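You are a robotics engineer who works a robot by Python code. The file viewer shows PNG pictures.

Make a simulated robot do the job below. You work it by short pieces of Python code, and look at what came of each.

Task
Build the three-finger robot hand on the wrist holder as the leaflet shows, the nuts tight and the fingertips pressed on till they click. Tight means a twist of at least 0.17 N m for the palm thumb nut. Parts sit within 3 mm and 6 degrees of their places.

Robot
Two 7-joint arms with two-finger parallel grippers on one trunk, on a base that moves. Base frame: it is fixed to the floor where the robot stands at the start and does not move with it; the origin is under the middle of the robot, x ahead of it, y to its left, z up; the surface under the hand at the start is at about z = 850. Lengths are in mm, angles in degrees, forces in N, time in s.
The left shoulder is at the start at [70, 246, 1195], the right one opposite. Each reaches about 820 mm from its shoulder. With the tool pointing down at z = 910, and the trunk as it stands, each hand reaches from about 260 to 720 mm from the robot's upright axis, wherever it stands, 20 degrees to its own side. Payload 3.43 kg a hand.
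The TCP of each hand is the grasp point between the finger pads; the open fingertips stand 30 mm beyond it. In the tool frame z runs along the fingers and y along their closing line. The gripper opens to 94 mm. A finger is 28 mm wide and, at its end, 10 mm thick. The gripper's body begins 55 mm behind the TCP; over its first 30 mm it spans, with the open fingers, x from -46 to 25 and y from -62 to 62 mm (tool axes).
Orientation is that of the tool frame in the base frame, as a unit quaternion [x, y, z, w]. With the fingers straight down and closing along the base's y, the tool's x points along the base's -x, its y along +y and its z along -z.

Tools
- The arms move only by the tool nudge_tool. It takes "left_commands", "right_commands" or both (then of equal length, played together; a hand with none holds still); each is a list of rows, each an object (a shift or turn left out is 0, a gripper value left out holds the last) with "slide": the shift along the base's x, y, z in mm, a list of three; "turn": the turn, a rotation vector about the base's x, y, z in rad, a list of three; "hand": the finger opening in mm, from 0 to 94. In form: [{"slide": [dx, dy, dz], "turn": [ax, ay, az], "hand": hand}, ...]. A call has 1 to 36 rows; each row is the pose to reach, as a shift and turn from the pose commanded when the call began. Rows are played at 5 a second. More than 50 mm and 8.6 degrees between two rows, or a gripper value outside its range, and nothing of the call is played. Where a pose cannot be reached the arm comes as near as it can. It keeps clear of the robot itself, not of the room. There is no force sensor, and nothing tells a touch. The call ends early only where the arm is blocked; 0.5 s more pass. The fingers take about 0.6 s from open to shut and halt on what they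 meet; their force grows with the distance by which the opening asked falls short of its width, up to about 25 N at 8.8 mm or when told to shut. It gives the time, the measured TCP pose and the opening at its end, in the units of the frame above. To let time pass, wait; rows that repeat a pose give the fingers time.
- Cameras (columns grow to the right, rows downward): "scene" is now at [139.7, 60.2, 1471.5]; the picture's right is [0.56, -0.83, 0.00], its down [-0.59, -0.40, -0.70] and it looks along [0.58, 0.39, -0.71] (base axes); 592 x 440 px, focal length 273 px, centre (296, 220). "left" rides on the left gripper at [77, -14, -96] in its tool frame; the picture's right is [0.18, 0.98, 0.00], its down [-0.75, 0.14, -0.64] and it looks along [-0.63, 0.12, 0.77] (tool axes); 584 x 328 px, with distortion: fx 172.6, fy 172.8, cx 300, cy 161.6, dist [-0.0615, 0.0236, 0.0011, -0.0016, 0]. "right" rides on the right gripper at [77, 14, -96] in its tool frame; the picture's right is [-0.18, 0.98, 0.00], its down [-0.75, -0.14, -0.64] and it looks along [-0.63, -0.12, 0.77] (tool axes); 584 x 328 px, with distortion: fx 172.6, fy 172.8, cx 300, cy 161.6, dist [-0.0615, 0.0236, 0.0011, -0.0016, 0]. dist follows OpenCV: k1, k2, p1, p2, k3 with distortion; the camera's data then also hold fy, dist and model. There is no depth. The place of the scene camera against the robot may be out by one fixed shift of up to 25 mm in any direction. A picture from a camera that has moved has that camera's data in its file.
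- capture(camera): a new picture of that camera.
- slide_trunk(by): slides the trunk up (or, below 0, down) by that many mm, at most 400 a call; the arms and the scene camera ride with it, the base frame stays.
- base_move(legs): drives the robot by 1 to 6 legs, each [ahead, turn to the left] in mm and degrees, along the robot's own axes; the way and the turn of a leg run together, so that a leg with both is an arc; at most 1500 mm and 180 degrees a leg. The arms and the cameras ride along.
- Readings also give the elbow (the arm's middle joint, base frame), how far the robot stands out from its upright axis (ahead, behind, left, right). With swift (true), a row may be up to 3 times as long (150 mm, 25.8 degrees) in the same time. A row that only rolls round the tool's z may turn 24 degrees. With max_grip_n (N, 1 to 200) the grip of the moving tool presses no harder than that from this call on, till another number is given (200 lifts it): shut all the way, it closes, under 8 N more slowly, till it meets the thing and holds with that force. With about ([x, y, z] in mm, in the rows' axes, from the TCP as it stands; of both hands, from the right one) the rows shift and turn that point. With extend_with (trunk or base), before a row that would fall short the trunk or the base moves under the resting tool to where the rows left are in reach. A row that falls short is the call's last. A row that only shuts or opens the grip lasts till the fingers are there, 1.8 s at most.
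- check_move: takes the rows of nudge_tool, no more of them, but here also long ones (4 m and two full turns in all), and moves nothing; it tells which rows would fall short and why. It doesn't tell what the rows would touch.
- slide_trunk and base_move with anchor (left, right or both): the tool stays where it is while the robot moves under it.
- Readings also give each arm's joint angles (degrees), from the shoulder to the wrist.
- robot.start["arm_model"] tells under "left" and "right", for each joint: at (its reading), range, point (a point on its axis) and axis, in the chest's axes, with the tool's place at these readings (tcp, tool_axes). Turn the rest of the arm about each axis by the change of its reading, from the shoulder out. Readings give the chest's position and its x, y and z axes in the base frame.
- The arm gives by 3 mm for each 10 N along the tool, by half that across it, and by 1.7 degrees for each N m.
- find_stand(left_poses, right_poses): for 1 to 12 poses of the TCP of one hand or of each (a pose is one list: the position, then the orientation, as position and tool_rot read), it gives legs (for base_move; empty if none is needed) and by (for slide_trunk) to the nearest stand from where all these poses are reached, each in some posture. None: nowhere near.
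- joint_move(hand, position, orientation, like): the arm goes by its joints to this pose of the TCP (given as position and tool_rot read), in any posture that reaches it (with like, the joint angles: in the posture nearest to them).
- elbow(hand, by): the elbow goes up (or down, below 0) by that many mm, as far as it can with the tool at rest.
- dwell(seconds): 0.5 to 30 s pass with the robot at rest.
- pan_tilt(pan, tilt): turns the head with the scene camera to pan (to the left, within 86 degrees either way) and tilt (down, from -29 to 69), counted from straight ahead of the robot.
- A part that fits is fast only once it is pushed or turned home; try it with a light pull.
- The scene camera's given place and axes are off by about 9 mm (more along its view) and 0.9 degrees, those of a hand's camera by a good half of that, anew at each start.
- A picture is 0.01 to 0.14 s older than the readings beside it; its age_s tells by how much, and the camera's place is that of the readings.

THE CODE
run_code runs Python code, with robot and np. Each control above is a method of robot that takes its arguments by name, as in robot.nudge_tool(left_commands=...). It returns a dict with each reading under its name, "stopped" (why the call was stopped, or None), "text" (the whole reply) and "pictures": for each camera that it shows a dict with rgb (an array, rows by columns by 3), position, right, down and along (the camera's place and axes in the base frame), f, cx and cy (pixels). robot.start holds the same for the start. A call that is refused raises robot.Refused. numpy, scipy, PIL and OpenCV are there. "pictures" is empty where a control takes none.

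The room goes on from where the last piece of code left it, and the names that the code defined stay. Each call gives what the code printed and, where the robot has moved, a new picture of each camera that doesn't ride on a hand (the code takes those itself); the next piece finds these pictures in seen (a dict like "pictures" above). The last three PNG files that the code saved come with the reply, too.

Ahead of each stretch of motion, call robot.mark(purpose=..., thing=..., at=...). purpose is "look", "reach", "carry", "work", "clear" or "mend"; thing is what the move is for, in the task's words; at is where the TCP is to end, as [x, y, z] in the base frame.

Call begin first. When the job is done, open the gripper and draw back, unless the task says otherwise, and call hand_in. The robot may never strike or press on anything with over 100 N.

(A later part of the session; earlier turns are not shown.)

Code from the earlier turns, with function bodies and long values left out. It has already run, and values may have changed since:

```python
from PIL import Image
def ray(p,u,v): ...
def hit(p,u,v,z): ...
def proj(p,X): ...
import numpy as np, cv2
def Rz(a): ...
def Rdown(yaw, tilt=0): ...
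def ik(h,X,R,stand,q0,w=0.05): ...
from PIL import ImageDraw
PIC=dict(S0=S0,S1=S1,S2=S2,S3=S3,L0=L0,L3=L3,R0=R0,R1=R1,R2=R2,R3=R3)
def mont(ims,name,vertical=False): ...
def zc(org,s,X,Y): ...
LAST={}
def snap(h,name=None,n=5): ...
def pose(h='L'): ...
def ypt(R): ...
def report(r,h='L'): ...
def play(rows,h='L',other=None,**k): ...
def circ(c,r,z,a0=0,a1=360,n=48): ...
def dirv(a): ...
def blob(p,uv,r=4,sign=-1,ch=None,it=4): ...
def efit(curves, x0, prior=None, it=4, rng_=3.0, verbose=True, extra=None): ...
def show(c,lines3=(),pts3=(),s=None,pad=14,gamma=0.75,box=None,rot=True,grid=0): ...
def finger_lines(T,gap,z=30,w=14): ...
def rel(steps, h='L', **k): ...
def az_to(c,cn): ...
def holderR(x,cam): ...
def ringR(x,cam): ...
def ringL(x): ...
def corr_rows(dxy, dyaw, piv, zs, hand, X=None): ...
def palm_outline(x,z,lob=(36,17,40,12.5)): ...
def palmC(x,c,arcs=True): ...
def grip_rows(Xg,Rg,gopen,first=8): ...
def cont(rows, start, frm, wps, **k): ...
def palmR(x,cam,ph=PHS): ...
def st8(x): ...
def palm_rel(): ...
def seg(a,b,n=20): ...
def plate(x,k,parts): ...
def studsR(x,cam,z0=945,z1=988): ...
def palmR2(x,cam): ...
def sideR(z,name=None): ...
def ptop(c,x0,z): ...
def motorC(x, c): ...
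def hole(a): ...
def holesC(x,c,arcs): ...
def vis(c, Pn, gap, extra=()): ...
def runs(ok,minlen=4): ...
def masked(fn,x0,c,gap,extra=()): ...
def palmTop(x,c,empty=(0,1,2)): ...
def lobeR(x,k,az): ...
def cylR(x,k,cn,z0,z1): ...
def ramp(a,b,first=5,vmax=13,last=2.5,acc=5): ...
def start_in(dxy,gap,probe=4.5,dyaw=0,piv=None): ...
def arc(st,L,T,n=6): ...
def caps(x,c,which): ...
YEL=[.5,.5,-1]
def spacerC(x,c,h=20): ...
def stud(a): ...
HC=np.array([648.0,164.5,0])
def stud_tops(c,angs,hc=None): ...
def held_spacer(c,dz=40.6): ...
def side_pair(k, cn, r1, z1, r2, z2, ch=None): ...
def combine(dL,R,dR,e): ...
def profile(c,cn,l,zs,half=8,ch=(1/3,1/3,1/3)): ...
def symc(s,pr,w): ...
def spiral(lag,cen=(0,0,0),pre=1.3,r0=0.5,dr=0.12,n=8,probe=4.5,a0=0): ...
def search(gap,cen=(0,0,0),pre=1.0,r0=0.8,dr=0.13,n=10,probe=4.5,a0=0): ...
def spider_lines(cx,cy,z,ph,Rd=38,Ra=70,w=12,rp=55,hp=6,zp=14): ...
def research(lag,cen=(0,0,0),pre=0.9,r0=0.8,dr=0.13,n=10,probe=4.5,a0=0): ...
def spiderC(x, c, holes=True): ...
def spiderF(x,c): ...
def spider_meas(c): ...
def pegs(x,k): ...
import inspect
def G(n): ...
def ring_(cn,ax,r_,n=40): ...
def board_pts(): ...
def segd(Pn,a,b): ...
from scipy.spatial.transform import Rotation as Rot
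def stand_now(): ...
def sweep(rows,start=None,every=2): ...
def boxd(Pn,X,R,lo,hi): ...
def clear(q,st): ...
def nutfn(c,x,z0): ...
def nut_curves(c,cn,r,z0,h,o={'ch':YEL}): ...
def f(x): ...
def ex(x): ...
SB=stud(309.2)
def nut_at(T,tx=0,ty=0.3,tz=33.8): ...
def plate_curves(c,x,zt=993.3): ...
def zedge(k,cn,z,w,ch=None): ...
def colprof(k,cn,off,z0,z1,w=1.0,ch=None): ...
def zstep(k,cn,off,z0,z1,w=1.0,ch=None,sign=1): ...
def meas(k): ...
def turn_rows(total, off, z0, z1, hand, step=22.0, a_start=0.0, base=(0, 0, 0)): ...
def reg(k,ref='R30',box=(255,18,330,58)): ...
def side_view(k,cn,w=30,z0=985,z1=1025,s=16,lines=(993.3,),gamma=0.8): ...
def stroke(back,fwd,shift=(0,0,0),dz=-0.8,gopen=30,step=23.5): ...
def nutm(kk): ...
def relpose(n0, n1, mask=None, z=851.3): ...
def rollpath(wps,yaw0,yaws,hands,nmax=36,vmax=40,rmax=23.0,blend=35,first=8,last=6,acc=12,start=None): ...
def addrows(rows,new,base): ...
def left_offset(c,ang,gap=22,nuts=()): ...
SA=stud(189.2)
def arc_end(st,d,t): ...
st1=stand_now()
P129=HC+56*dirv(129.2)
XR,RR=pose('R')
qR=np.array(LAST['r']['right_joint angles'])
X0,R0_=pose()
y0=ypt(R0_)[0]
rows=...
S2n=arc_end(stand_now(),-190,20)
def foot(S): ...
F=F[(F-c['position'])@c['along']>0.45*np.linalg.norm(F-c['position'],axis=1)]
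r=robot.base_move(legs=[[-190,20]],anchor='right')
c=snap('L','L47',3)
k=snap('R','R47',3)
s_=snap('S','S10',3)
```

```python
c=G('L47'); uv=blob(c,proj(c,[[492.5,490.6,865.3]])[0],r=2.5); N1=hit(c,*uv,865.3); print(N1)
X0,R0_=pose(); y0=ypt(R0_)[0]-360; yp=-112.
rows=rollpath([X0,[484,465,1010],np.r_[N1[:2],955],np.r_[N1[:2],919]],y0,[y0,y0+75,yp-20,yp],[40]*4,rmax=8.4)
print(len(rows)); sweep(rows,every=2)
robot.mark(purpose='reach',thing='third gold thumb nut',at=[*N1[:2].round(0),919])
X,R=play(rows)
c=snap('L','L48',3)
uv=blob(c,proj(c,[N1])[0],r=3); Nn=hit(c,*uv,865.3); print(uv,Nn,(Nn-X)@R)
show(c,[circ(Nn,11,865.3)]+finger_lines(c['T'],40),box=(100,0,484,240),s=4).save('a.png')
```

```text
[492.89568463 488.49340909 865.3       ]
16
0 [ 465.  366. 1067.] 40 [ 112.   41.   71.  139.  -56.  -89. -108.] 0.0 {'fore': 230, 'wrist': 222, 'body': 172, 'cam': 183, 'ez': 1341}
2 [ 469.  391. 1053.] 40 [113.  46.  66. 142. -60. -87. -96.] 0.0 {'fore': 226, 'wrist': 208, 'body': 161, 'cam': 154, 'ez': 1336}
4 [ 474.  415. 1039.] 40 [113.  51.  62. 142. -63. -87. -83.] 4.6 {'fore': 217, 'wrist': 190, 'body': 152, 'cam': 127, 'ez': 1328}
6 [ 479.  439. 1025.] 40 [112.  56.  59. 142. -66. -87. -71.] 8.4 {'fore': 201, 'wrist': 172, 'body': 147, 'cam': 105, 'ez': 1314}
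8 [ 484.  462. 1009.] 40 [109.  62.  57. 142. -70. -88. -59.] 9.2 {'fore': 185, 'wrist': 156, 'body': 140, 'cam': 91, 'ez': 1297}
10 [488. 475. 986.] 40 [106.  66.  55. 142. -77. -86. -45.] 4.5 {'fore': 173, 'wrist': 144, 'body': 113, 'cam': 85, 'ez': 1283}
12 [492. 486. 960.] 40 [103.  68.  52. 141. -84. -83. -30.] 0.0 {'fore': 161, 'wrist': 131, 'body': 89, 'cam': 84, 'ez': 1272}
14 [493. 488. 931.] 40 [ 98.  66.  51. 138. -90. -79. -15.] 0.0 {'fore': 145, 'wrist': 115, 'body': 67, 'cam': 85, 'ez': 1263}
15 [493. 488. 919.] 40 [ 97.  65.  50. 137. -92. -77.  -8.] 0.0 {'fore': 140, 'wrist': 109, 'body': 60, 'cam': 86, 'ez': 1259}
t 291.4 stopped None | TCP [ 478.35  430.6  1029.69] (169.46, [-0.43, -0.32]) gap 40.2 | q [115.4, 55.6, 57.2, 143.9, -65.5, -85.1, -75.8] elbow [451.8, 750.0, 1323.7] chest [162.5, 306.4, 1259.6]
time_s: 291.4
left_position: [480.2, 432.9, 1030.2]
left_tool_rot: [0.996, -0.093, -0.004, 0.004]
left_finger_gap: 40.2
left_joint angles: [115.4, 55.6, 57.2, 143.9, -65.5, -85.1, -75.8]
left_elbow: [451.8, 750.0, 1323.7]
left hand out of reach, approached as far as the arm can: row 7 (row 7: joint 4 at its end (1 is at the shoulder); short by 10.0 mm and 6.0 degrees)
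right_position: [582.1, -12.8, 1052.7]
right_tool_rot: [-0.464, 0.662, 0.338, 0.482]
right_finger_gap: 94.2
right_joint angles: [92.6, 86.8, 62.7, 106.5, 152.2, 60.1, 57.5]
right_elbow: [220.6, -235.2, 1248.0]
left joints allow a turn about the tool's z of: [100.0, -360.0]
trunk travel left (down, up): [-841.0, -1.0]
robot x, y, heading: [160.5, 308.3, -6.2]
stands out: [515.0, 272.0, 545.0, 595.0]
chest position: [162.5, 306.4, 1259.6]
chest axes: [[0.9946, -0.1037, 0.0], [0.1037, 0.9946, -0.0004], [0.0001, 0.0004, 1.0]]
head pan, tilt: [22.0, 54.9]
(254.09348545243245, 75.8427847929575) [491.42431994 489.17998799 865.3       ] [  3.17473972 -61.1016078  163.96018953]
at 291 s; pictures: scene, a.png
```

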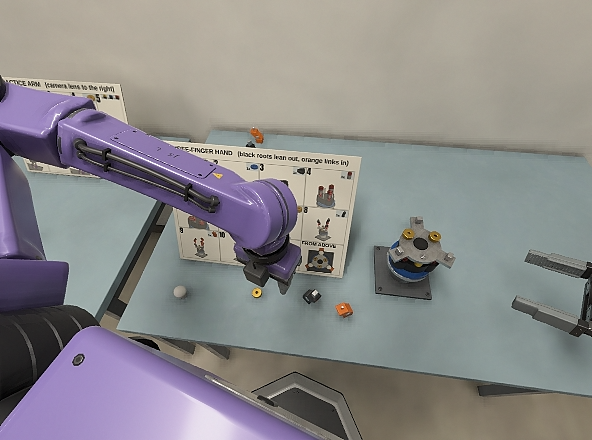

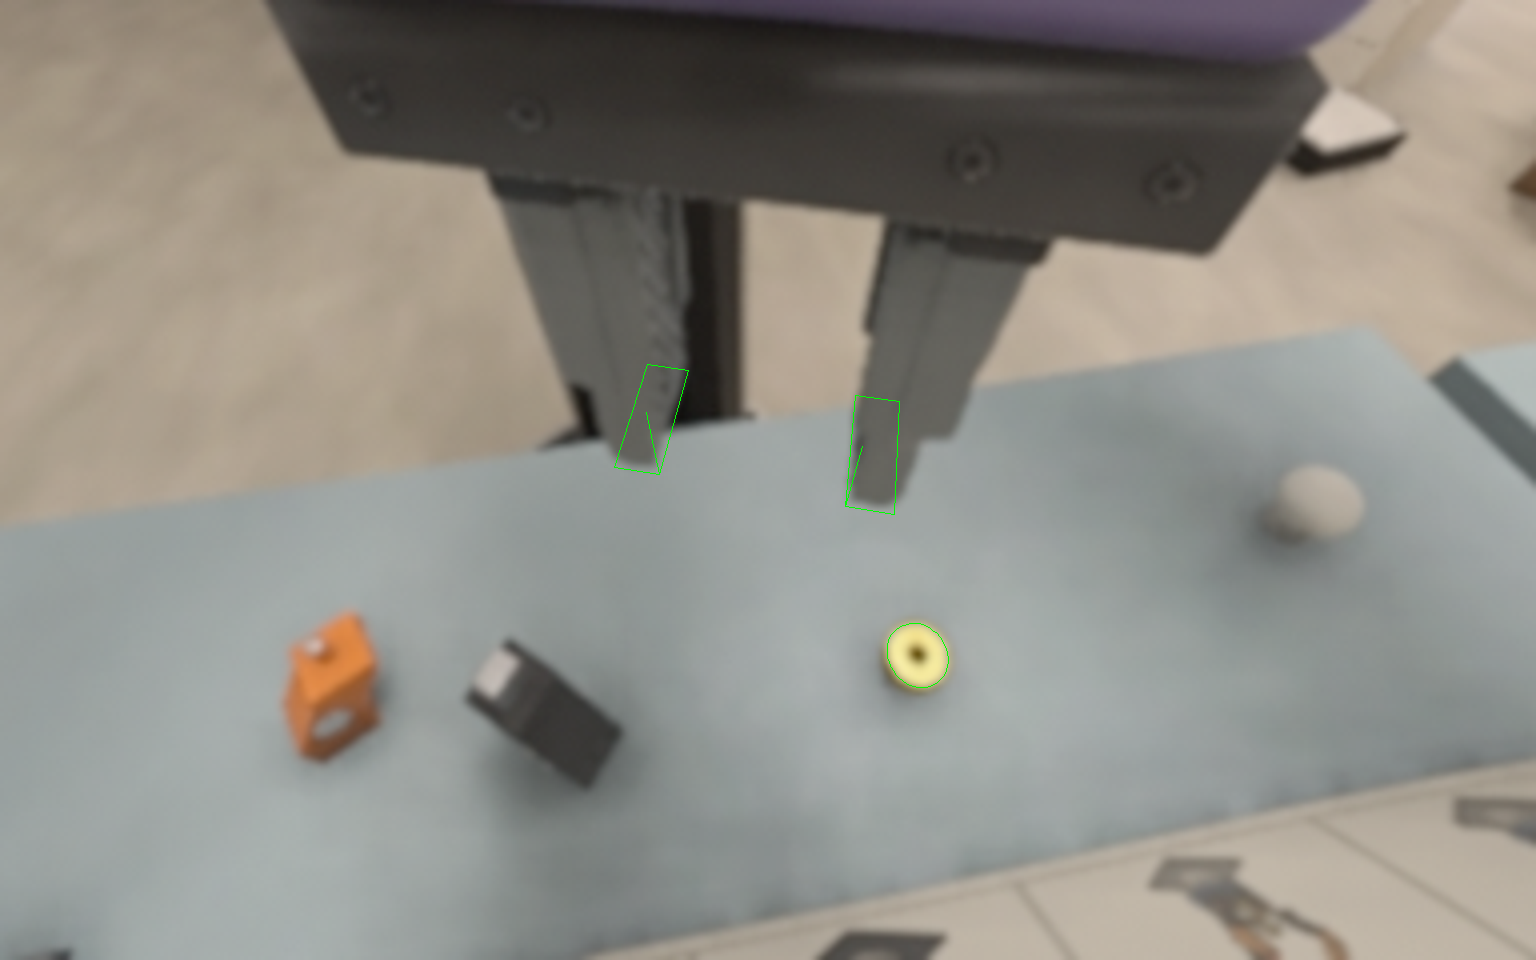

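```python
X0,R0_=pose(); y0=ypt(R0_)[0]-360; N1=np.array([492.0,489.0,865.3])
rows=rollpath([X0,[508,455,990],[495,485,945],np.r_[N1[:2],919]],y0,[y0,y0+32,yp-16,yp],[40]*4,rmax=8.4)
print(len(rows)); sweep(rows,every=2)
res=robot.check_move(left_commands=rows); print(res['text'][:300])
if 'every row is in reach' in res['text']:
    robot.mark(purpose='reach',thing='third gold thumb nut',at=[*N1[:2].round(0),919])
    X,R=play(rows)
    c=snap('L','L49',3)
    uv=blob(c,proj(c,[N1])[0],r=3); Nn=hit(c,*uv,865.3); print(uv,Nn,(Nn-X)@R)
    show(c,[circ(Nn,11,865.3)]+finger_lines(c['T'],40),box=(100,0,484,240),s=4).save('a.png')
```

```text
10
0 [ 485.  436. 1021.] 40 [114.  56.  56. 142. -67. -84. -71.] 2.9 {'fore': 199, 'wrist': 169, 'body': 145, 'cam': 102, 'ez': 1320}
2 [ 500.  448. 1001.] 40 [113.  58.  53. 140. -72. -82. -58.] 0.0 {'fore': 178, 'wrist': 148, 'body': 130, 'cam': 83, 'ez': 1311}
4 [505. 462. 979.] 40 [111.  60.  49. 139. -77. -79. -45.] 0.0 {'fore': 161, 'wrist': 132, 'body': 100, 'cam': 74, 'ez': 1301}
6 [498. 478. 955.] 40 [109.  63.  46. 139. -84. -77. -30.] 0.0 {'fore': 154, 'wrist': 124, 'body': 82, 'cam': 78, 'ez': 1289}
8 [493. 487. 930.] 40 [105.  64.  44. 138. -90. -74. -15.] 0.0 {'fore': 145, 'wrist': 114, 'body': 66, 'cam': 84, 'ez': 1277}
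9 [492. 489. 919.] 40 [103.  63.  43. 138. -93. -73.  -8.] 0.0 {'fore': 140, 'wrist': 110, 'body': 60, 'cam': 87, 'ez': 1273}
every row is in reach
t 293.7 stopped None | TCP [493.87 487.69 918.58] (-112.14, [-0.09, -0.34]) gap 40.2 | q [104.8, 62.1, 41.9, 137.2, -92.2, -72.2, -8.4] elbow [435.6, 772.8, 1279.9] chest [162.7, 305.9, 1260.1]
(292.30437186980527, 116.1143353115787) [493.20729642 490.90088579 865.3       ] [ 3.04926277 -1.86922864 53.25949293]
at 294 s; pictures: scene, a.png
```

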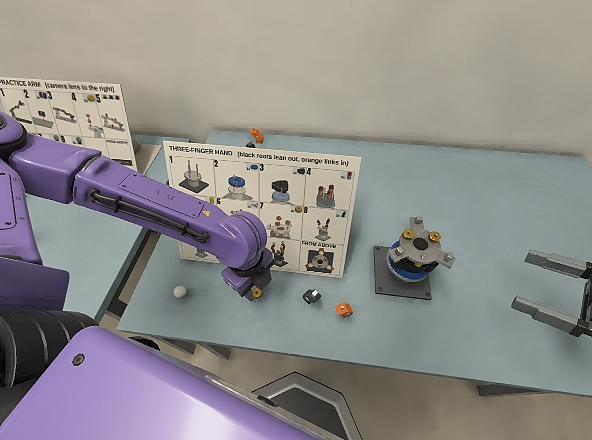

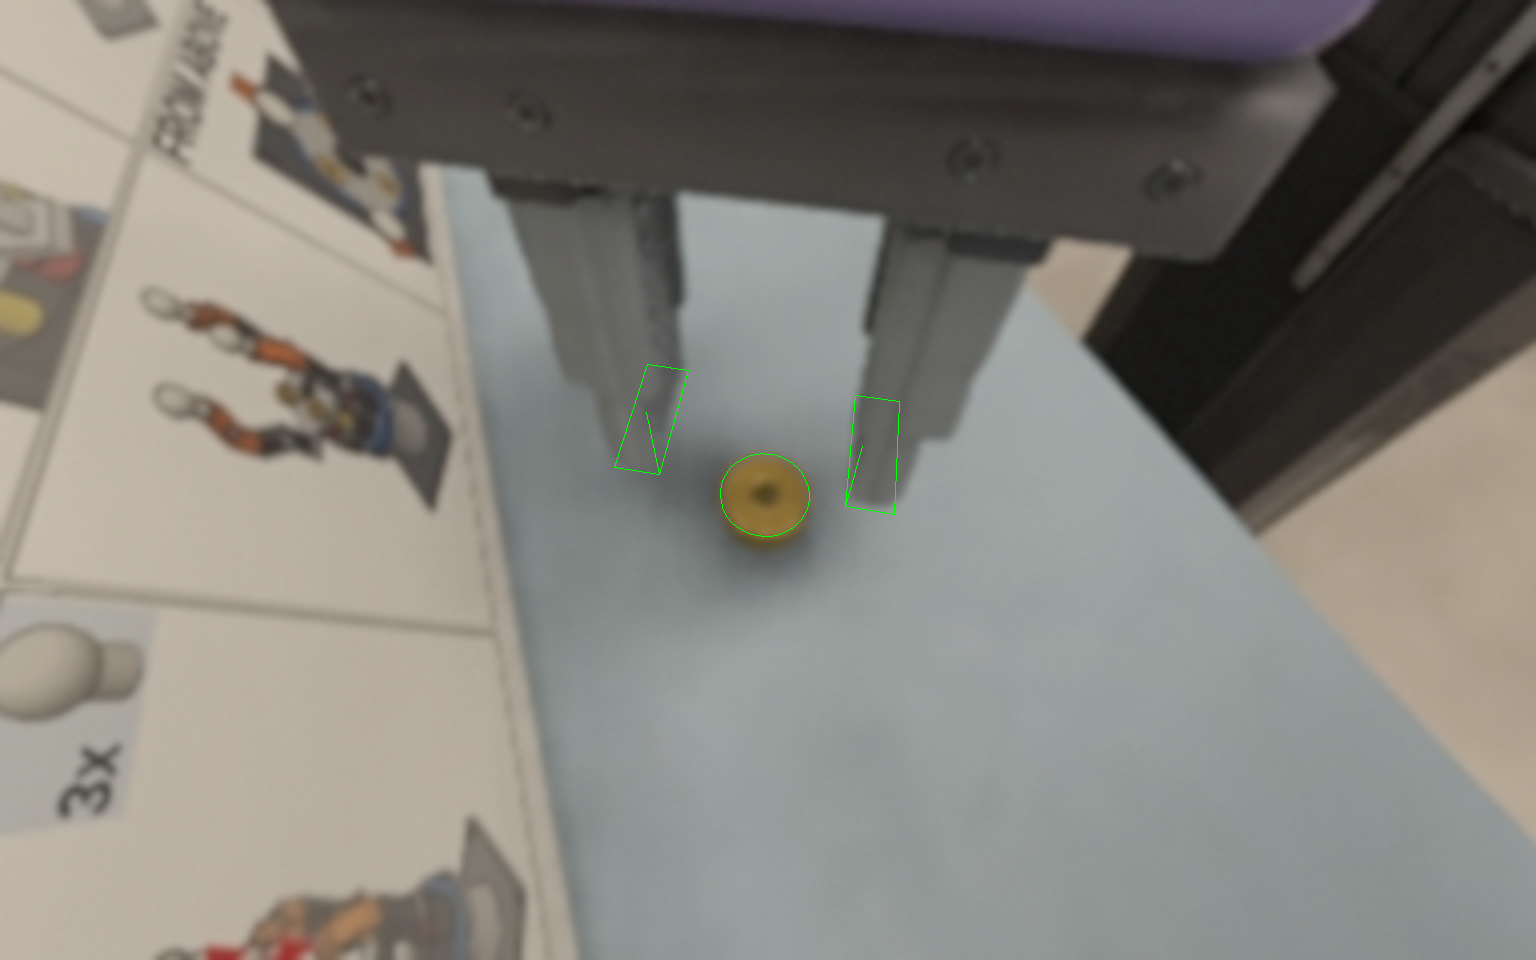

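```python
def untilt(rows,R0,frac=1.0,n=3):
    z=R0[:,2]; rv=np.cross(z,[0,0,-1.])*frac; out=[]
    for i,w in enumerate(rows):
        Rr=Rot.from_rotvec(w.get('turn',[0,0,0]))*Rot.from_rotvec(rv*min(1,(i+1)/n))
        out.append(dict(w,turn=Rr.as_rotvec().round(6).tolist()))
    return out
def ok(rows):
    t=robot.check_move(left_commands=rows)['text']
    if 'every row is in reach' not in t: print(t[:600]); return False
    return True
X0,R0_=pose(); y0=ypt(R0_)[0]
Xg=np.r_[Nn[:2]-0.4*R0_[:2,1],885.2]
rows=rollpath([X0,np.r_[Xg[:2],X0[2]-10],Xg],y0,[y0]*3,[40,36,34],vmax=16,first=8,last=4,blend=6); rows.append(dict(rows[-1],hand=0))
yq=60.; Xh=np.r_[SA[:2]-0.4*Rdown(yq)[:2,1],1041.5]
rows+=rollpath([Xg,Xg+[5,-8,55],[535,400,1005],[590,235,1058],Xh+[0,0,17],Xh],y0,[y0,y0+22,y0+65,y0+135,yq-4,yq],[0]*6,rmax=8.3,start=X0,blend=28,last=5)
rows=untilt(rows,R0_)
print(len(rows)); sweep(rows,every=4)
if ok(rows):
    robot.mark(purpose='carry',thing='third gold thumb nut',at=Xh.round(0).tolist())
    X,R=play(rows); print(LAST['r']["left joints allow a turn about the tool's z of"])
    c=snap('L','L50',5); k=snap('R','R50',5); kk=reg(k); print(kk['sh'])
    xp,fn=left_offset(c,189.2,nuts=(309.2,69.2))
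    Xc,Rc=c['T']; uv=blob(c,proj(c,[nut_at(c['T'],0,0.3,20)])[0],r=3)
    o,d=ray(c,*uv); ot=Rc.T@(o-Xc); dt=Rc.T@d; nt=ot+dt*(20-ot[2])/dt[2]; print('nut in tool',nt.round(2))
    dL=(xp[:2]+31*dirv(189.2)[:2])-(Xc+Rc@[nt[0],nt[1],34])[:2]; print('left: shift',dL.round(2))
    mont([show(c,[l for _,l,_ in fn(xp)],box=(225,60,385,200),s=5),side_view(kk,SA,w=35,z0=985,z1=1035,s=14,lines=(1001.7,))],'a.png')
```

```text
26
0 [493. 491. 908.] 36 [103.  62.  41. 136. -95. -71.  -8.] 0.0 {'fore': 133, 'wrist': 103, 'body': 53, 'cam': 80, 'ez': 1273}
4 [494. 489. 899.] 0 [101.  60.  42. 135. -96. -70.  -2.] 0.0 {'fore': 128, 'wrist': 98, 'body': 48, 'cam': 82, 'ez': 1270}
8 [512. 451. 965.] 0 [110.  54.  48. 136. -79. -75.  33.] 0.0 {'fore': 150, 'wrist': 120, 'body': 69, 'cam': 142, 'ez': 1307}
12 [ 540.  385. 1010.] 0 [116.  39.  54. 128. -64. -74.  67.] 0.0 {'fore': 157, 'wrist': 127, 'body': 68, 'cam': 180, 'ez': 1349}
16 [ 566.  308. 1035.] 0 [119.  22.  57. 114. -52. -72.  98.] 0.0 {'fore': 158, 'wrist': 128, 'body': 81, 'cam': 196, 'ez': 1379}
20 [ 592.  231. 1058.] 0 [121.   6.  57.  97. -38. -72. 124.] 0.0 {'fore': 172, 'wrist': 141, 'body': 107, 'cam': 213, 'ez': 1396}
24 [ 618.  159. 1053.] 0 [119. -10.  53.  76. -26. -73. 149.] 0.0 {'fore': 190, 'wrist': 168, 'body': 144, 'cam': 248, 'ez': 1380}
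25 [ 618.  159. 1041.] 0 [118. -11.  52.  76. -27. -72. 151.] 0.0 {'fore': 184, 'wrist': 164, 'body': 140, 'cam': 244, 'ez': 1376}
t 300.0 stopped None | TCP [ 617.4   160.52 1042.27] (60.04, [0.14, 0.01]) gap 21.9 | q [118.1, -10.9, 52.4, 76.6, -27.8, -71.7, 152.1] elbow [502.0, 439.9, 1378.1] chest [161.2, 307.5, 1260.4]
[360.0, -30.0]
[-1.33025078  0.27511835]
fit [644.26 164.9    1.54] med|r| px 0.21 n 25
nut in tool [-0.82  0.61 20.  ]
left: shift [-3.7  -1.59]
at 300 s; pictures: scene, a.png
```

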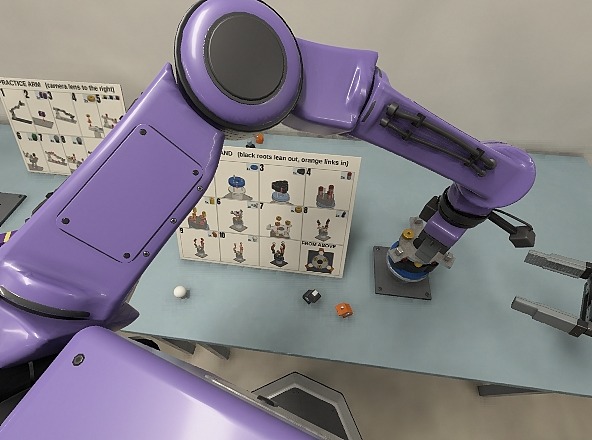

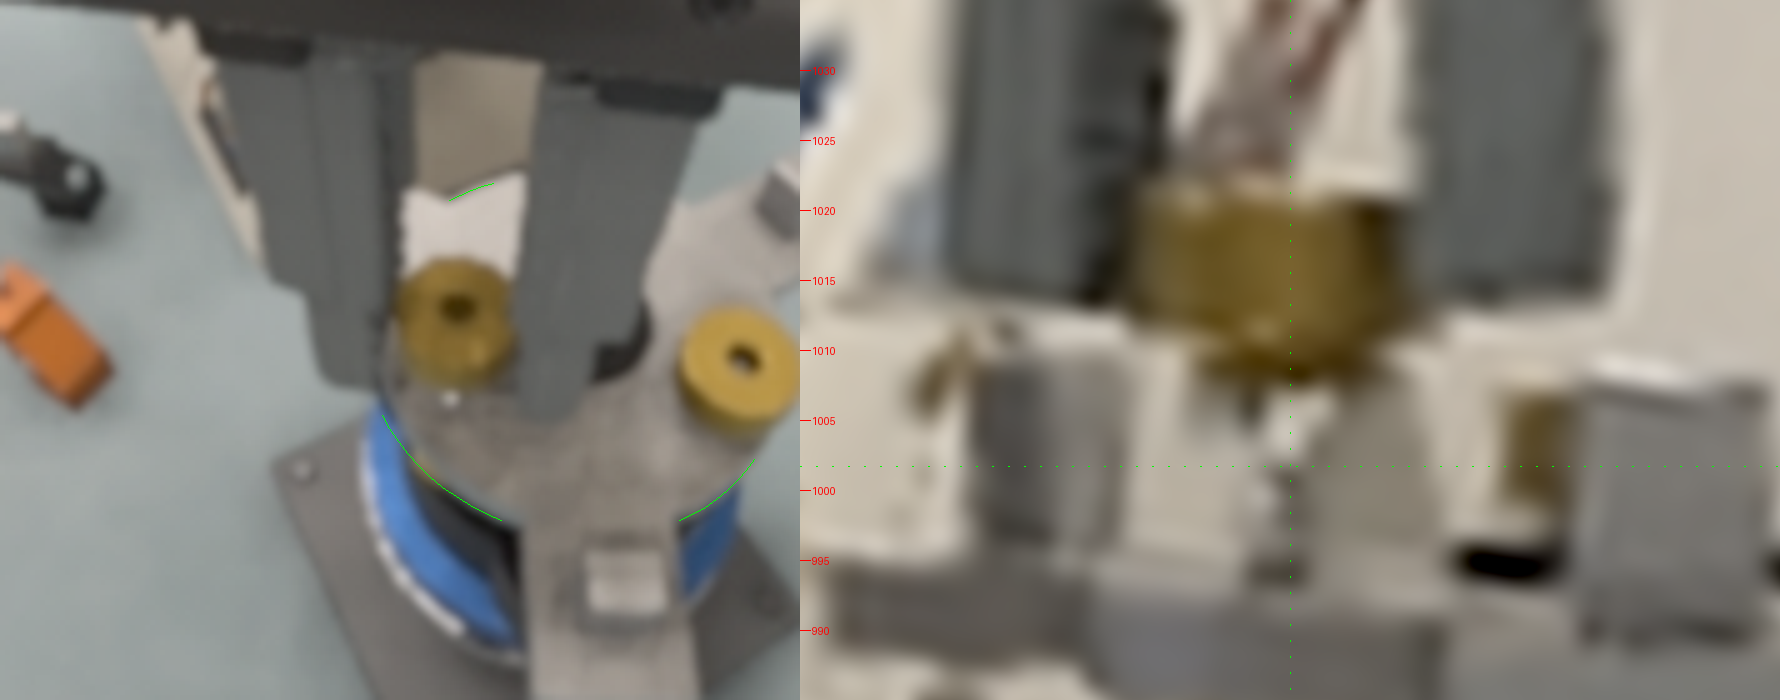

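```python
c=G('L50'); Xc,Rc=c['T']
ztop=zstep(kk,SA,4,1015,1028,3,None,1); zbot=zstep(kk,SA,1,1003,1012,2,None,-1); print(ztop,zbot)
dz=Xc[2]-20-ztop; print('dz',dz)
def sq(cn,h,z,ang,n=8,trim=0.15):
    out=[]
    for i in range(4):
        a=cn[:2]+h*dirv(ang+90*i)[:2]; t=dirv(ang+90*i+90)[:2]*h*(1-trim)
        out.append(seg(np.r_[a-t,z],np.r_[a+t,z],n))
    return out
a=az_to(c,SB)
xb=efit(lambda x:[(c,circ(x[:2],x[2],1006.0+dz,a+180-110,a+180+110,30),{'ch':YEL})],[*SB[:2]-1,11],prior=[4,4,0.5],rng_=3)
P249=HC+56*dirv(249.2)
xq=efit(lambda x:[(c,l,{}) for l in sq(x[:2],x[2],1008+dz,249.2)],[*P249[:2]-[2,0],5.5],prior=[4,4,1],rng_=2)
print('B off',xb[:2]-SB[:2],'peg off',xq[:2]-P249[:2])
gl=blob(c,zc((225,60),5,450,398),r=2,sign=1) ; print(gl)
nw=(Xc+Rc@[nt[0],nt[1],34]); print('nut',nw,'shift by B',(SA[:2]+xb[:2]-SB[:2]-nw[:2]).round(2),'by peg',(SA[:2]+xq[:2]-P249[:2]-nw[:2]).round(2))
dR,e2,ls=side_pair(kk,SA,2.2,(993.5,999),6.5,(1008,1010.5))
L=[circ(xb[:2],xb[2],1006+dz)]+sq(xq[:2],xq[2],1008+dz,249.2)+[circ(SA[:2]+xb[:2]-SB[:2],3.3,992.8+dz)]
mont([show(c,L,box=(220,60,350,190),s=7),show(kk,ls,box=(295,55,335,100),s=20)],'a.png')
```

```text
1021.0736914465749 1007.1006749498157
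dz 1.197510723094183
fit [667.05 141.94  10.86] med|r| px 0.08 n 33
fit [626.86 112.52   6.02] med|r| px 0.25 n 34
B off [-0.54401779  1.4592615 ] peg off [-1.25470329  0.37043066]
(314.07908947648775, 139.1859829478867)
nut [ 617.36322255  161.53689461 1008.27115143] shift by B [-0.51 -0.53] by peg [-1.22 -1.62]
 side: target [-1.35  1.55] held [0.25 7.08] -> shift -1.59 along [ 0.96 -0.3   0.  ]
at 300 s; pictures: a.png
```

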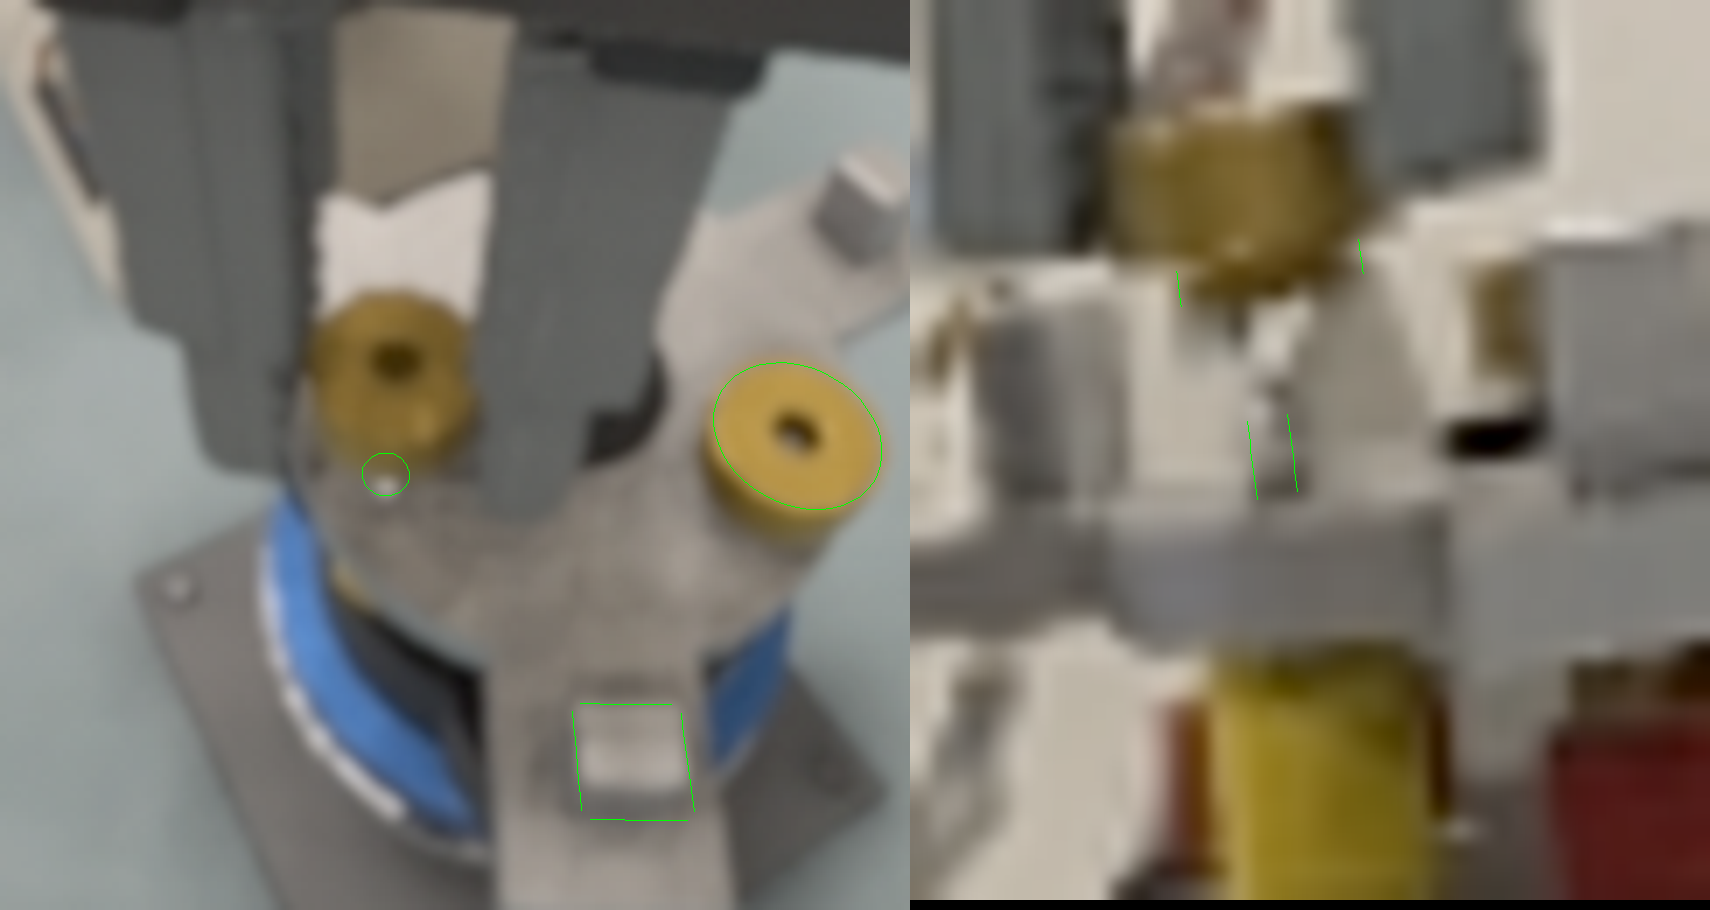

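```python
robot.mark(purpose='carry',thing='third gold thumb nut',at=[617,160,1032])
z0=zstep(kk,SA,5,1015,1028,2.5,None,1)
X,R,lag=start_in([-0.65,-0.3],5.4,probe=4.0)
k=snap('R','R51',5); kk=reg(k); z1=zstep(kk,SA,5,1006,1020,2.5,None,1); print(z0,z1,z0-z1)
ims=[side_view(kk,SA,w=25,z0=985,z1=1025,s=14,lines=(1001.7,))]
if z0-z1>8.2:
    X0,R0_=pose(); off=R0_@[-0.6,0.5,0]; d_=z1-1010.0+2.4
    rows=[dict(slide=[0,0,-d_/2],hand=0),dict(slide=[0,0,-d_],hand=0)]+turn_rows(-335,off,-d_,-d_-0.4,0,23.5)
    if ok(rows):
        robot.mark(purpose='work',thing='third gold thumb nut',at=[617,160,1030])
        X,R=play(rows); print(clear(np.array(LAST['r']['left_joint angles']),stand_now()),LAST['r']["left joints allow a turn about the tool's z of"])
        k=snap('R','R52',5); kk=reg(k); print(zstep(kk,SA,5,1004,1020,2.5,None,1))
        ims.append(side_view(kk,SA,w=25,z0=985,z1=1025,s=14,lines=(1001.7,)))
mont(ims,'a.png')
```

```text
t 301.2 stopped None | TCP [ 615.17  158.16 1031.57] (59.95, [-0.02, 0.06]) gap 21.8 | q [117.1, -11.6, 51.7, 76.0, -28.2, -70.8, 151.8] elbow [502.4, 436.2, 1371.7] chest [160.9, 307.4, 1260.3]
lag -1.30
1021.1557770387991 1011.0233632591842 10.132413779614922
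t 305.3 stopped None | TCP [ 615.99  159.12 1031.06] (85.11, [-0.02, 0.04]) gap 21.9 | q [74.6, -0.9, 101.3, 76.0, -67.0, -119.9, -154.0] elbow [530.9, 483.6, 1187.8] chest [161.4, 307.7, 1260.2]
{'fore': 123, 'wrist': 163, 'body': 126, 'cam': 235, 'ez': 1189} [20.0, -360.0]
1009.6466044482416
at 305 s; pictures: scene, a.png
```

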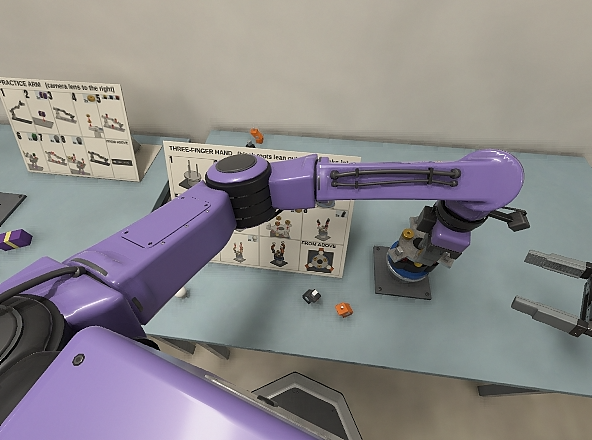

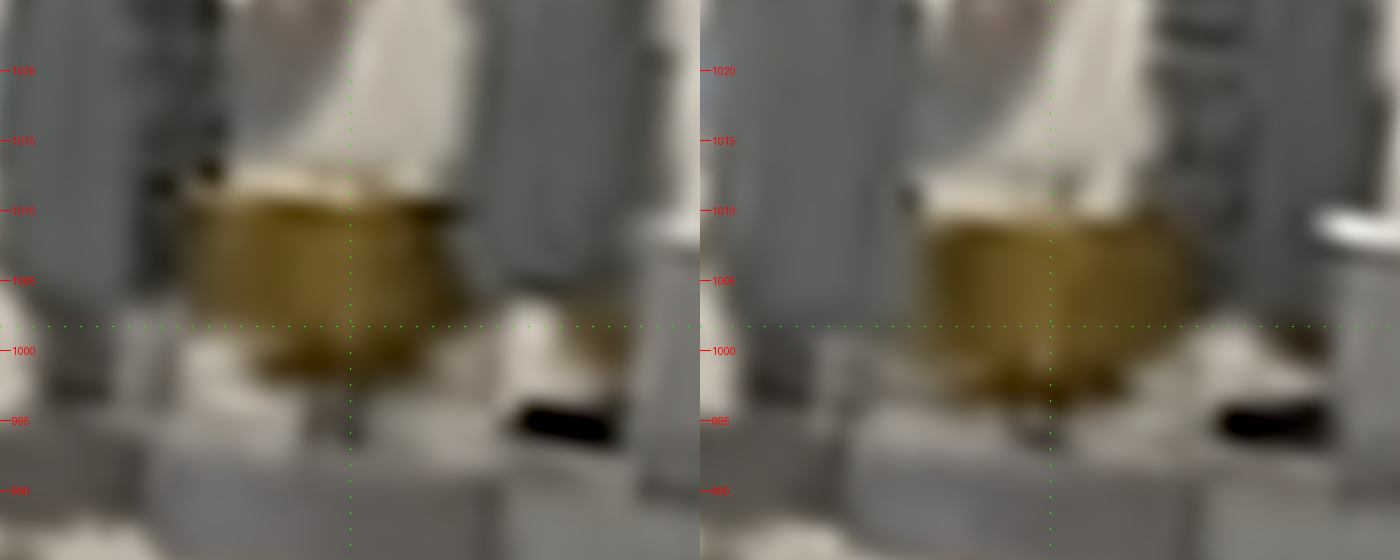

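```python
robot.mark(purpose='work',thing='third gold thumb nut',at=[616,159,1029])
X0,R0_=pose()
def nutA(kk): return np.round([zstep(kk,SA,3,1002,1016,3,None,1),zstep(kk,SA,-5.5,991,999,0.7,None,-1),zstep(kk,SA,4,991,999,0.7,None,-1),zstep(kk,SA,17,996,1008,1.5,None,-1)],2)
print(nutA(reg(G('R52'))))
for i,(b,f_,up) in enumerate(((355,362,0.8),(362,362,0.8),(362,338,0.9))):
    rows=stroke(b,f_,shift=(R0_@[-0.6,0.5,0])*[1,1,0]*(i==0)+[0,0,up],dz=-0.95,step=23.9)
    if not ok(rows): break
    X,R=play(rows)
    if LAST['r']['stopped']: break
    k=snap('R','R53'+'abc'[i],5); print(nutA(reg(k)))
ks=[reg(G('R53'+n)) for n in 'abc']
mont([side_view(kk,SA,w=22,z0=985,z1=1020,s=14,lines=()) for kk in ks],'a.png')
```

```text
[1009.48  995.41  995.96  999.18]
t 313.6 stopped None | TCP [ 616.43  158.97 1030.03] (78.02, [0.09, 0.09]) gap 21.8 | q [73.3, -1.0, 102.4, 76.1, -68.0, -121.1, -160.6] elbow [530.4, 482.9, 1184.1] chest [161.7, 307.6, 1261.0]
[1008.18  994.45  994.29  998.73]
t 322.1 stopped None | TCP [ 616.43  158.7  1029.69] (77.81, [-0.09, -0.0]) gap 21.8 | q [73.5, -0.8, 102.3, 76.2, -67.7, -121.0, -160.8] elbow [533.4, 484.3, 1183.3] chest [162.9, 307.0, 1260.0]
[1007.18  993.45  993.55  998.67]
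t 330.4 stopped None | TCP [ 616.35  158.88 1027.74] (101.8, [0.05, 0.21]) gap 21.8 | q [75.9, -0.4, 99.6, 76.4, -66.3, -118.1, -137.6] elbow [534.2, 485.9, 1195.6] chest [162.4, 305.8, 1258.0]
[1005.17  993.15  993.08  998.79]
at 330 s; pictures: scene, a.png
```

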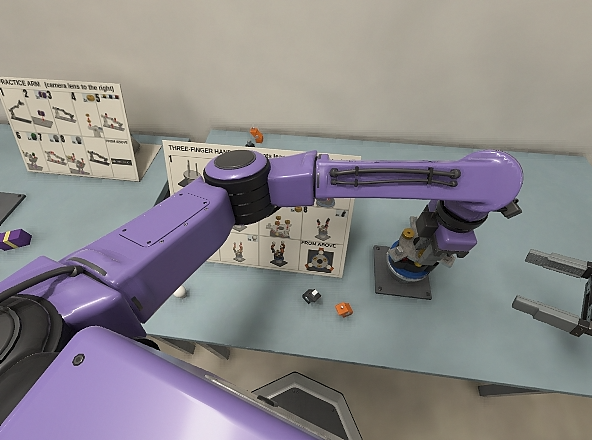

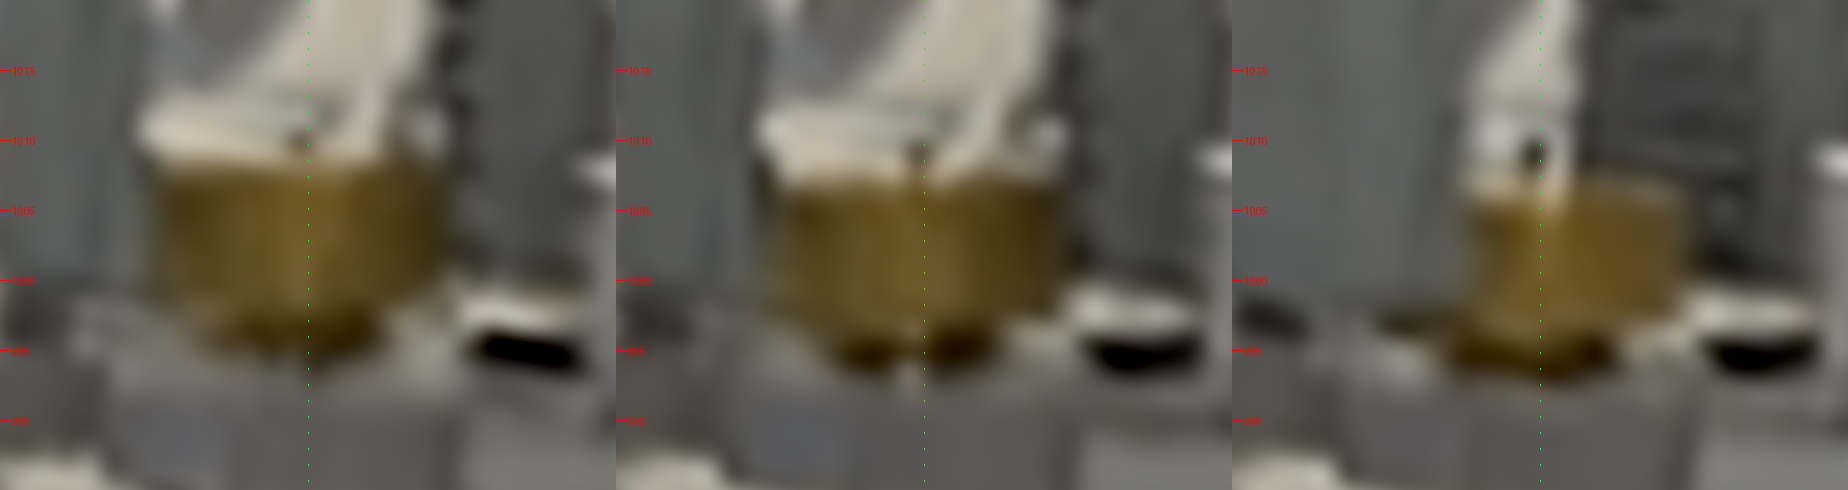

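```python
robot.mark(purpose='work',thing='third gold thumb nut',at=[616,159,1028])
for i,a in enumerate((-8,-8,-8)):
    X,R=rel([([0,0,0],0,[0,0,a])])
print('commanded 93.9 85.9 77.9')
k=snap('R','R54',7); print(nutA(reg(k)))
```

```text
t 331.0 stopped None | TCP [ 615.93  160.21 1027.9 ] (93.95, [0.18, 0.05]) gap 21.8 | q [75.6, -0.4, 100.0, 76.5, -66.5, -118.5, -145.4] elbow [533.4, 484.1, 1191.0] chest [162.3, 305.8, 1258.1]
t 331.6 stopped None | TCP [ 616.45  159.92 1028.05] (85.97, [0.18, 0.06]) gap 21.8 | q [74.2, -0.8, 101.4, 76.3, -67.4, -120.2, -152.8] elbow [531.0, 482.4, 1188.7] chest [161.6, 307.2, 1259.5]
t 332.2 stopped None | TCP [ 616.08  159.34 1028.11] (77.96, [0.24, 0.08]) gap 21.8 | q [73.9, -0.8, 101.8, 76.4, -67.6, -120.6, -160.5] elbow [530.4, 481.5, 1186.3] chest [162.1, 307.4, 1259.4]
commanded 93.9 85.9 77.9
[1006.14  992.7   993.21  999.06]
at 332 s; pictures: scene
```

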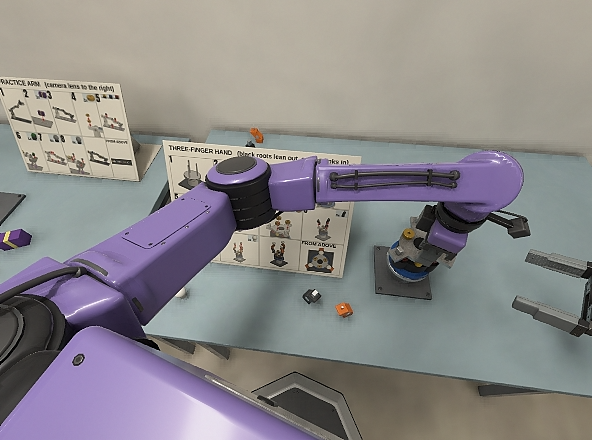

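```python
def views(Pn,rad=45,minpx=22,names=None):
    out=[]
    for n in (names or PIC):
        try: c=G(n)
        except Exception: continue
        v=np.array(Pn)-c['position']; d=v@c['along']
        if d<=0.45*np.linalg.norm(v): continue
        uv=proj(c,[Pn])[0]; H_,W_=c['rgb'].shape[:2]
        if not(5<uv[0]<W_-5 and 5<uv[1]<H_-5): continue
        px=rad*c['f']/d
        if px<minpx: continue
        if n[0]=='L' and not vis(c,np.array([Pn],float),30)[0]: continue
        out.append((n,round(px),round(az_to(c,Pn)),round(np.degrees(np.arcsin(-v[2]/np.linalg.norm(v))))))
    return out
def upview(c,Pn,rad=45,size=380,lines=(),gamma=0.6,pts=()):
    # undistorted view towards Pn, with world z up
    from scipy.ndimage import map_coordinates
    Pn=np.array(Pn,float); f_=Pn-c['position']; D=np.linalg.norm(f_); f_/=D
    r_=np.cross(f_,[0,0,1.]); r_/=np.linalg.norm(r_); u_=np.cross(r_,f_)
    g=(np.arange(size)+0.5)/size*2*rad-rad; A,B=np.meshgrid(g,-g)
    uv=proj(c,Pn+A.ravel()[:,None]*r_+B.ravel()[:,None]*u_)
    im=np.stack([map_coordinates(c['rgb'][...,i].astype(float),[uv[:,1],uv[:,0]],order=3).reshape(A.shape) for i in range(3)],-1)
    im=Image.fromarray((np.clip(im/255,0,1)**gamma*255).astype(np.uint8)); d=ImageDraw.Draw(im)
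    def P2(Q):
        Q=np.atleast_2d(Q)-c['position']; t=D/(Q@f_); return np.c_[(Q@r_*t+rad)/(2*rad)*size,(rad-Q@u_*t)/(2*rad)*size]
    for l in lines: d.line([tuple(p) for p in P2(l)],fill=(0,255,0))
    for p in (P2(np.array(pts)) if len(pts) else ()): d.line([p[0]-4,p[1],p[0]+4,p[1]],fill=(255,0,0)); d.line([p[0],p[1]-4,p[0],p[1]+4],fill=(255,0,0))
    def back(x,y): return proj(c,[Pn+(x/size*2*rad-rad)*r_+(rad-y/size*2*rad)*u_])[0]
    im.back=back
    return im
def grid(ims,ncol,name,labels=None):
    w,h=ims[0].size; nr=-(-len(ims)//ncol); M=Image.new('RGB',(w*ncol,h*nr))
    for i,im in enumerate(ims):
        im=im.copy()
        if labels: ImageDraw.Draw(im).text((4,4),str(labels[i]),fill=(255,0,0))
        M.paste(im,(w*(i%ncol),h*(i//ncol)))
    M.save(name)
B1=np.array([512,362,885.])
V=views(B1); print(V)
print(views([950,660,885]),views([810,735,885]))
```

```text
[('S3', 24, -109, 80), ('S5', 24, -109, 80), ('R7', 23, -88, 15), ('S7', 24, -109, 80), ('R8', 23, -88, 15), ('L10', 37, -72, 50), ('R10', 23, -88, 15), ('L11', 51, -72, 40), ('R11', 23, -88, 15), ('R12', 23, -88, 15), ('R13', 23, -88, 15), ('R14', 23, -88, 15), ('R15', 23, -88, 15), ('S8', 23, -126, 84), ('L16', 49, 123, 32), ('L17', 27, -76, 47), ('R17', 23, -87, 15), ('R19', 23, -88, 15), ('R21', 23, -88, 15), ('L23', 42, -93, 45), ('R23', 23, -88, 15), ('L25', 39, -73, 48), ('R25', 23, -88, 15), ('L26', 40, -73, 47), ('R26', 23, -88, 15), ('L27', 42, -73, 46), ('R27', 23, -88, 15), ('L28', 42, -73, 46), ('R28', 23, -88, 15), ('S9', 24, -102, 77), ('R29', 23, -88, 15), ('L30', 38, -72, 46), ('R30', 23, -88, 15), ('R31', 23, -88, 15), ('L31', 39, -72, 45), ('R32', 23, -88, 15), ('L32', 40, -72, 44), ('R33', 23, -88, 15), ('R34', 23, -88, 15), ('R35', 23, -88, 15), ('R36', 23, -88, 15), ('L36',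 23, -68, 38), ('R37', 23, -88, 15), ('R38', 23, -88, 15), ('R38a', 23, -88, 15), ('R38b', 23, -88, 15), ('L38b', 23, -67, 38), ('L39', 31, -3, 17), ('R39', 23, -88, 15), ('L40', 28, -68, 47), ('R40', 23, -88, 15), ('R41', 23, -88, 15), ('R42', 23, -88, 15), ('L42', 28, -67, 45), ('R43a', 23, -88, 15), ('L43a', 29, -68, 45), ('R43b', 23, -88, 15), ('L43b', 29, -67, 45), ('R44', 23, -88, 15), ('L44', 25, -65, 44), ('R44a', 23, -88, 15), ('L44a', 27, -67, 44), ('R44b', 23, -88, 15), ('L44b', 29, -67, 45), ('R45', 23, -88, 15), ('L45', 23, -62, 42), ('R45a', 23, -88, 15), ('L45a', 24, -64, 42), ('R45b', 23, -88, 15), ('L45b', 25, -65, 43), ('R45c', 23, -88, 15), ('L45c', 27, -66, 44), ('R46', 23, -88, 15), ('L47', 30, -94, 76), ('R47', 23, -88, 15), ('L48', 35, 54, 72), ('L50', 22, -75, 43), ('R50', 23, -88, 15), ('R51', 23, -88, 15), ('R52', 23, -88, 15), ('R53a', 23, -88, 15), ('R53b', 23, -88, 15), ('R53c', 23, -88, 15), ('R54', 23, -88, 15)]
[('L14', 55, 179, 63), ('L18', 42, -128, 27), ('L22', 82, -92, 35)] [('L29', 30, -101, 16), ('L47', 24, -124, 29)]
at 332 s; pictures: none, as the robot has not moved
```

```python
ns=['L16','L28','L11','L23','L48','L47','R46','S8']
grid([upview(G(n),B1,50,470) for n in ns],4,'a.png',ns)
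B2=np.array([950,650,885.])
ns=['L14','L18','L20','L22','L3','L4','S9','L12']
grid([upview(G(n),B2,55,470) for n in ns],4,'b.png',ns)
```

```text
at 332 s; pictures: a.png, b.png
```

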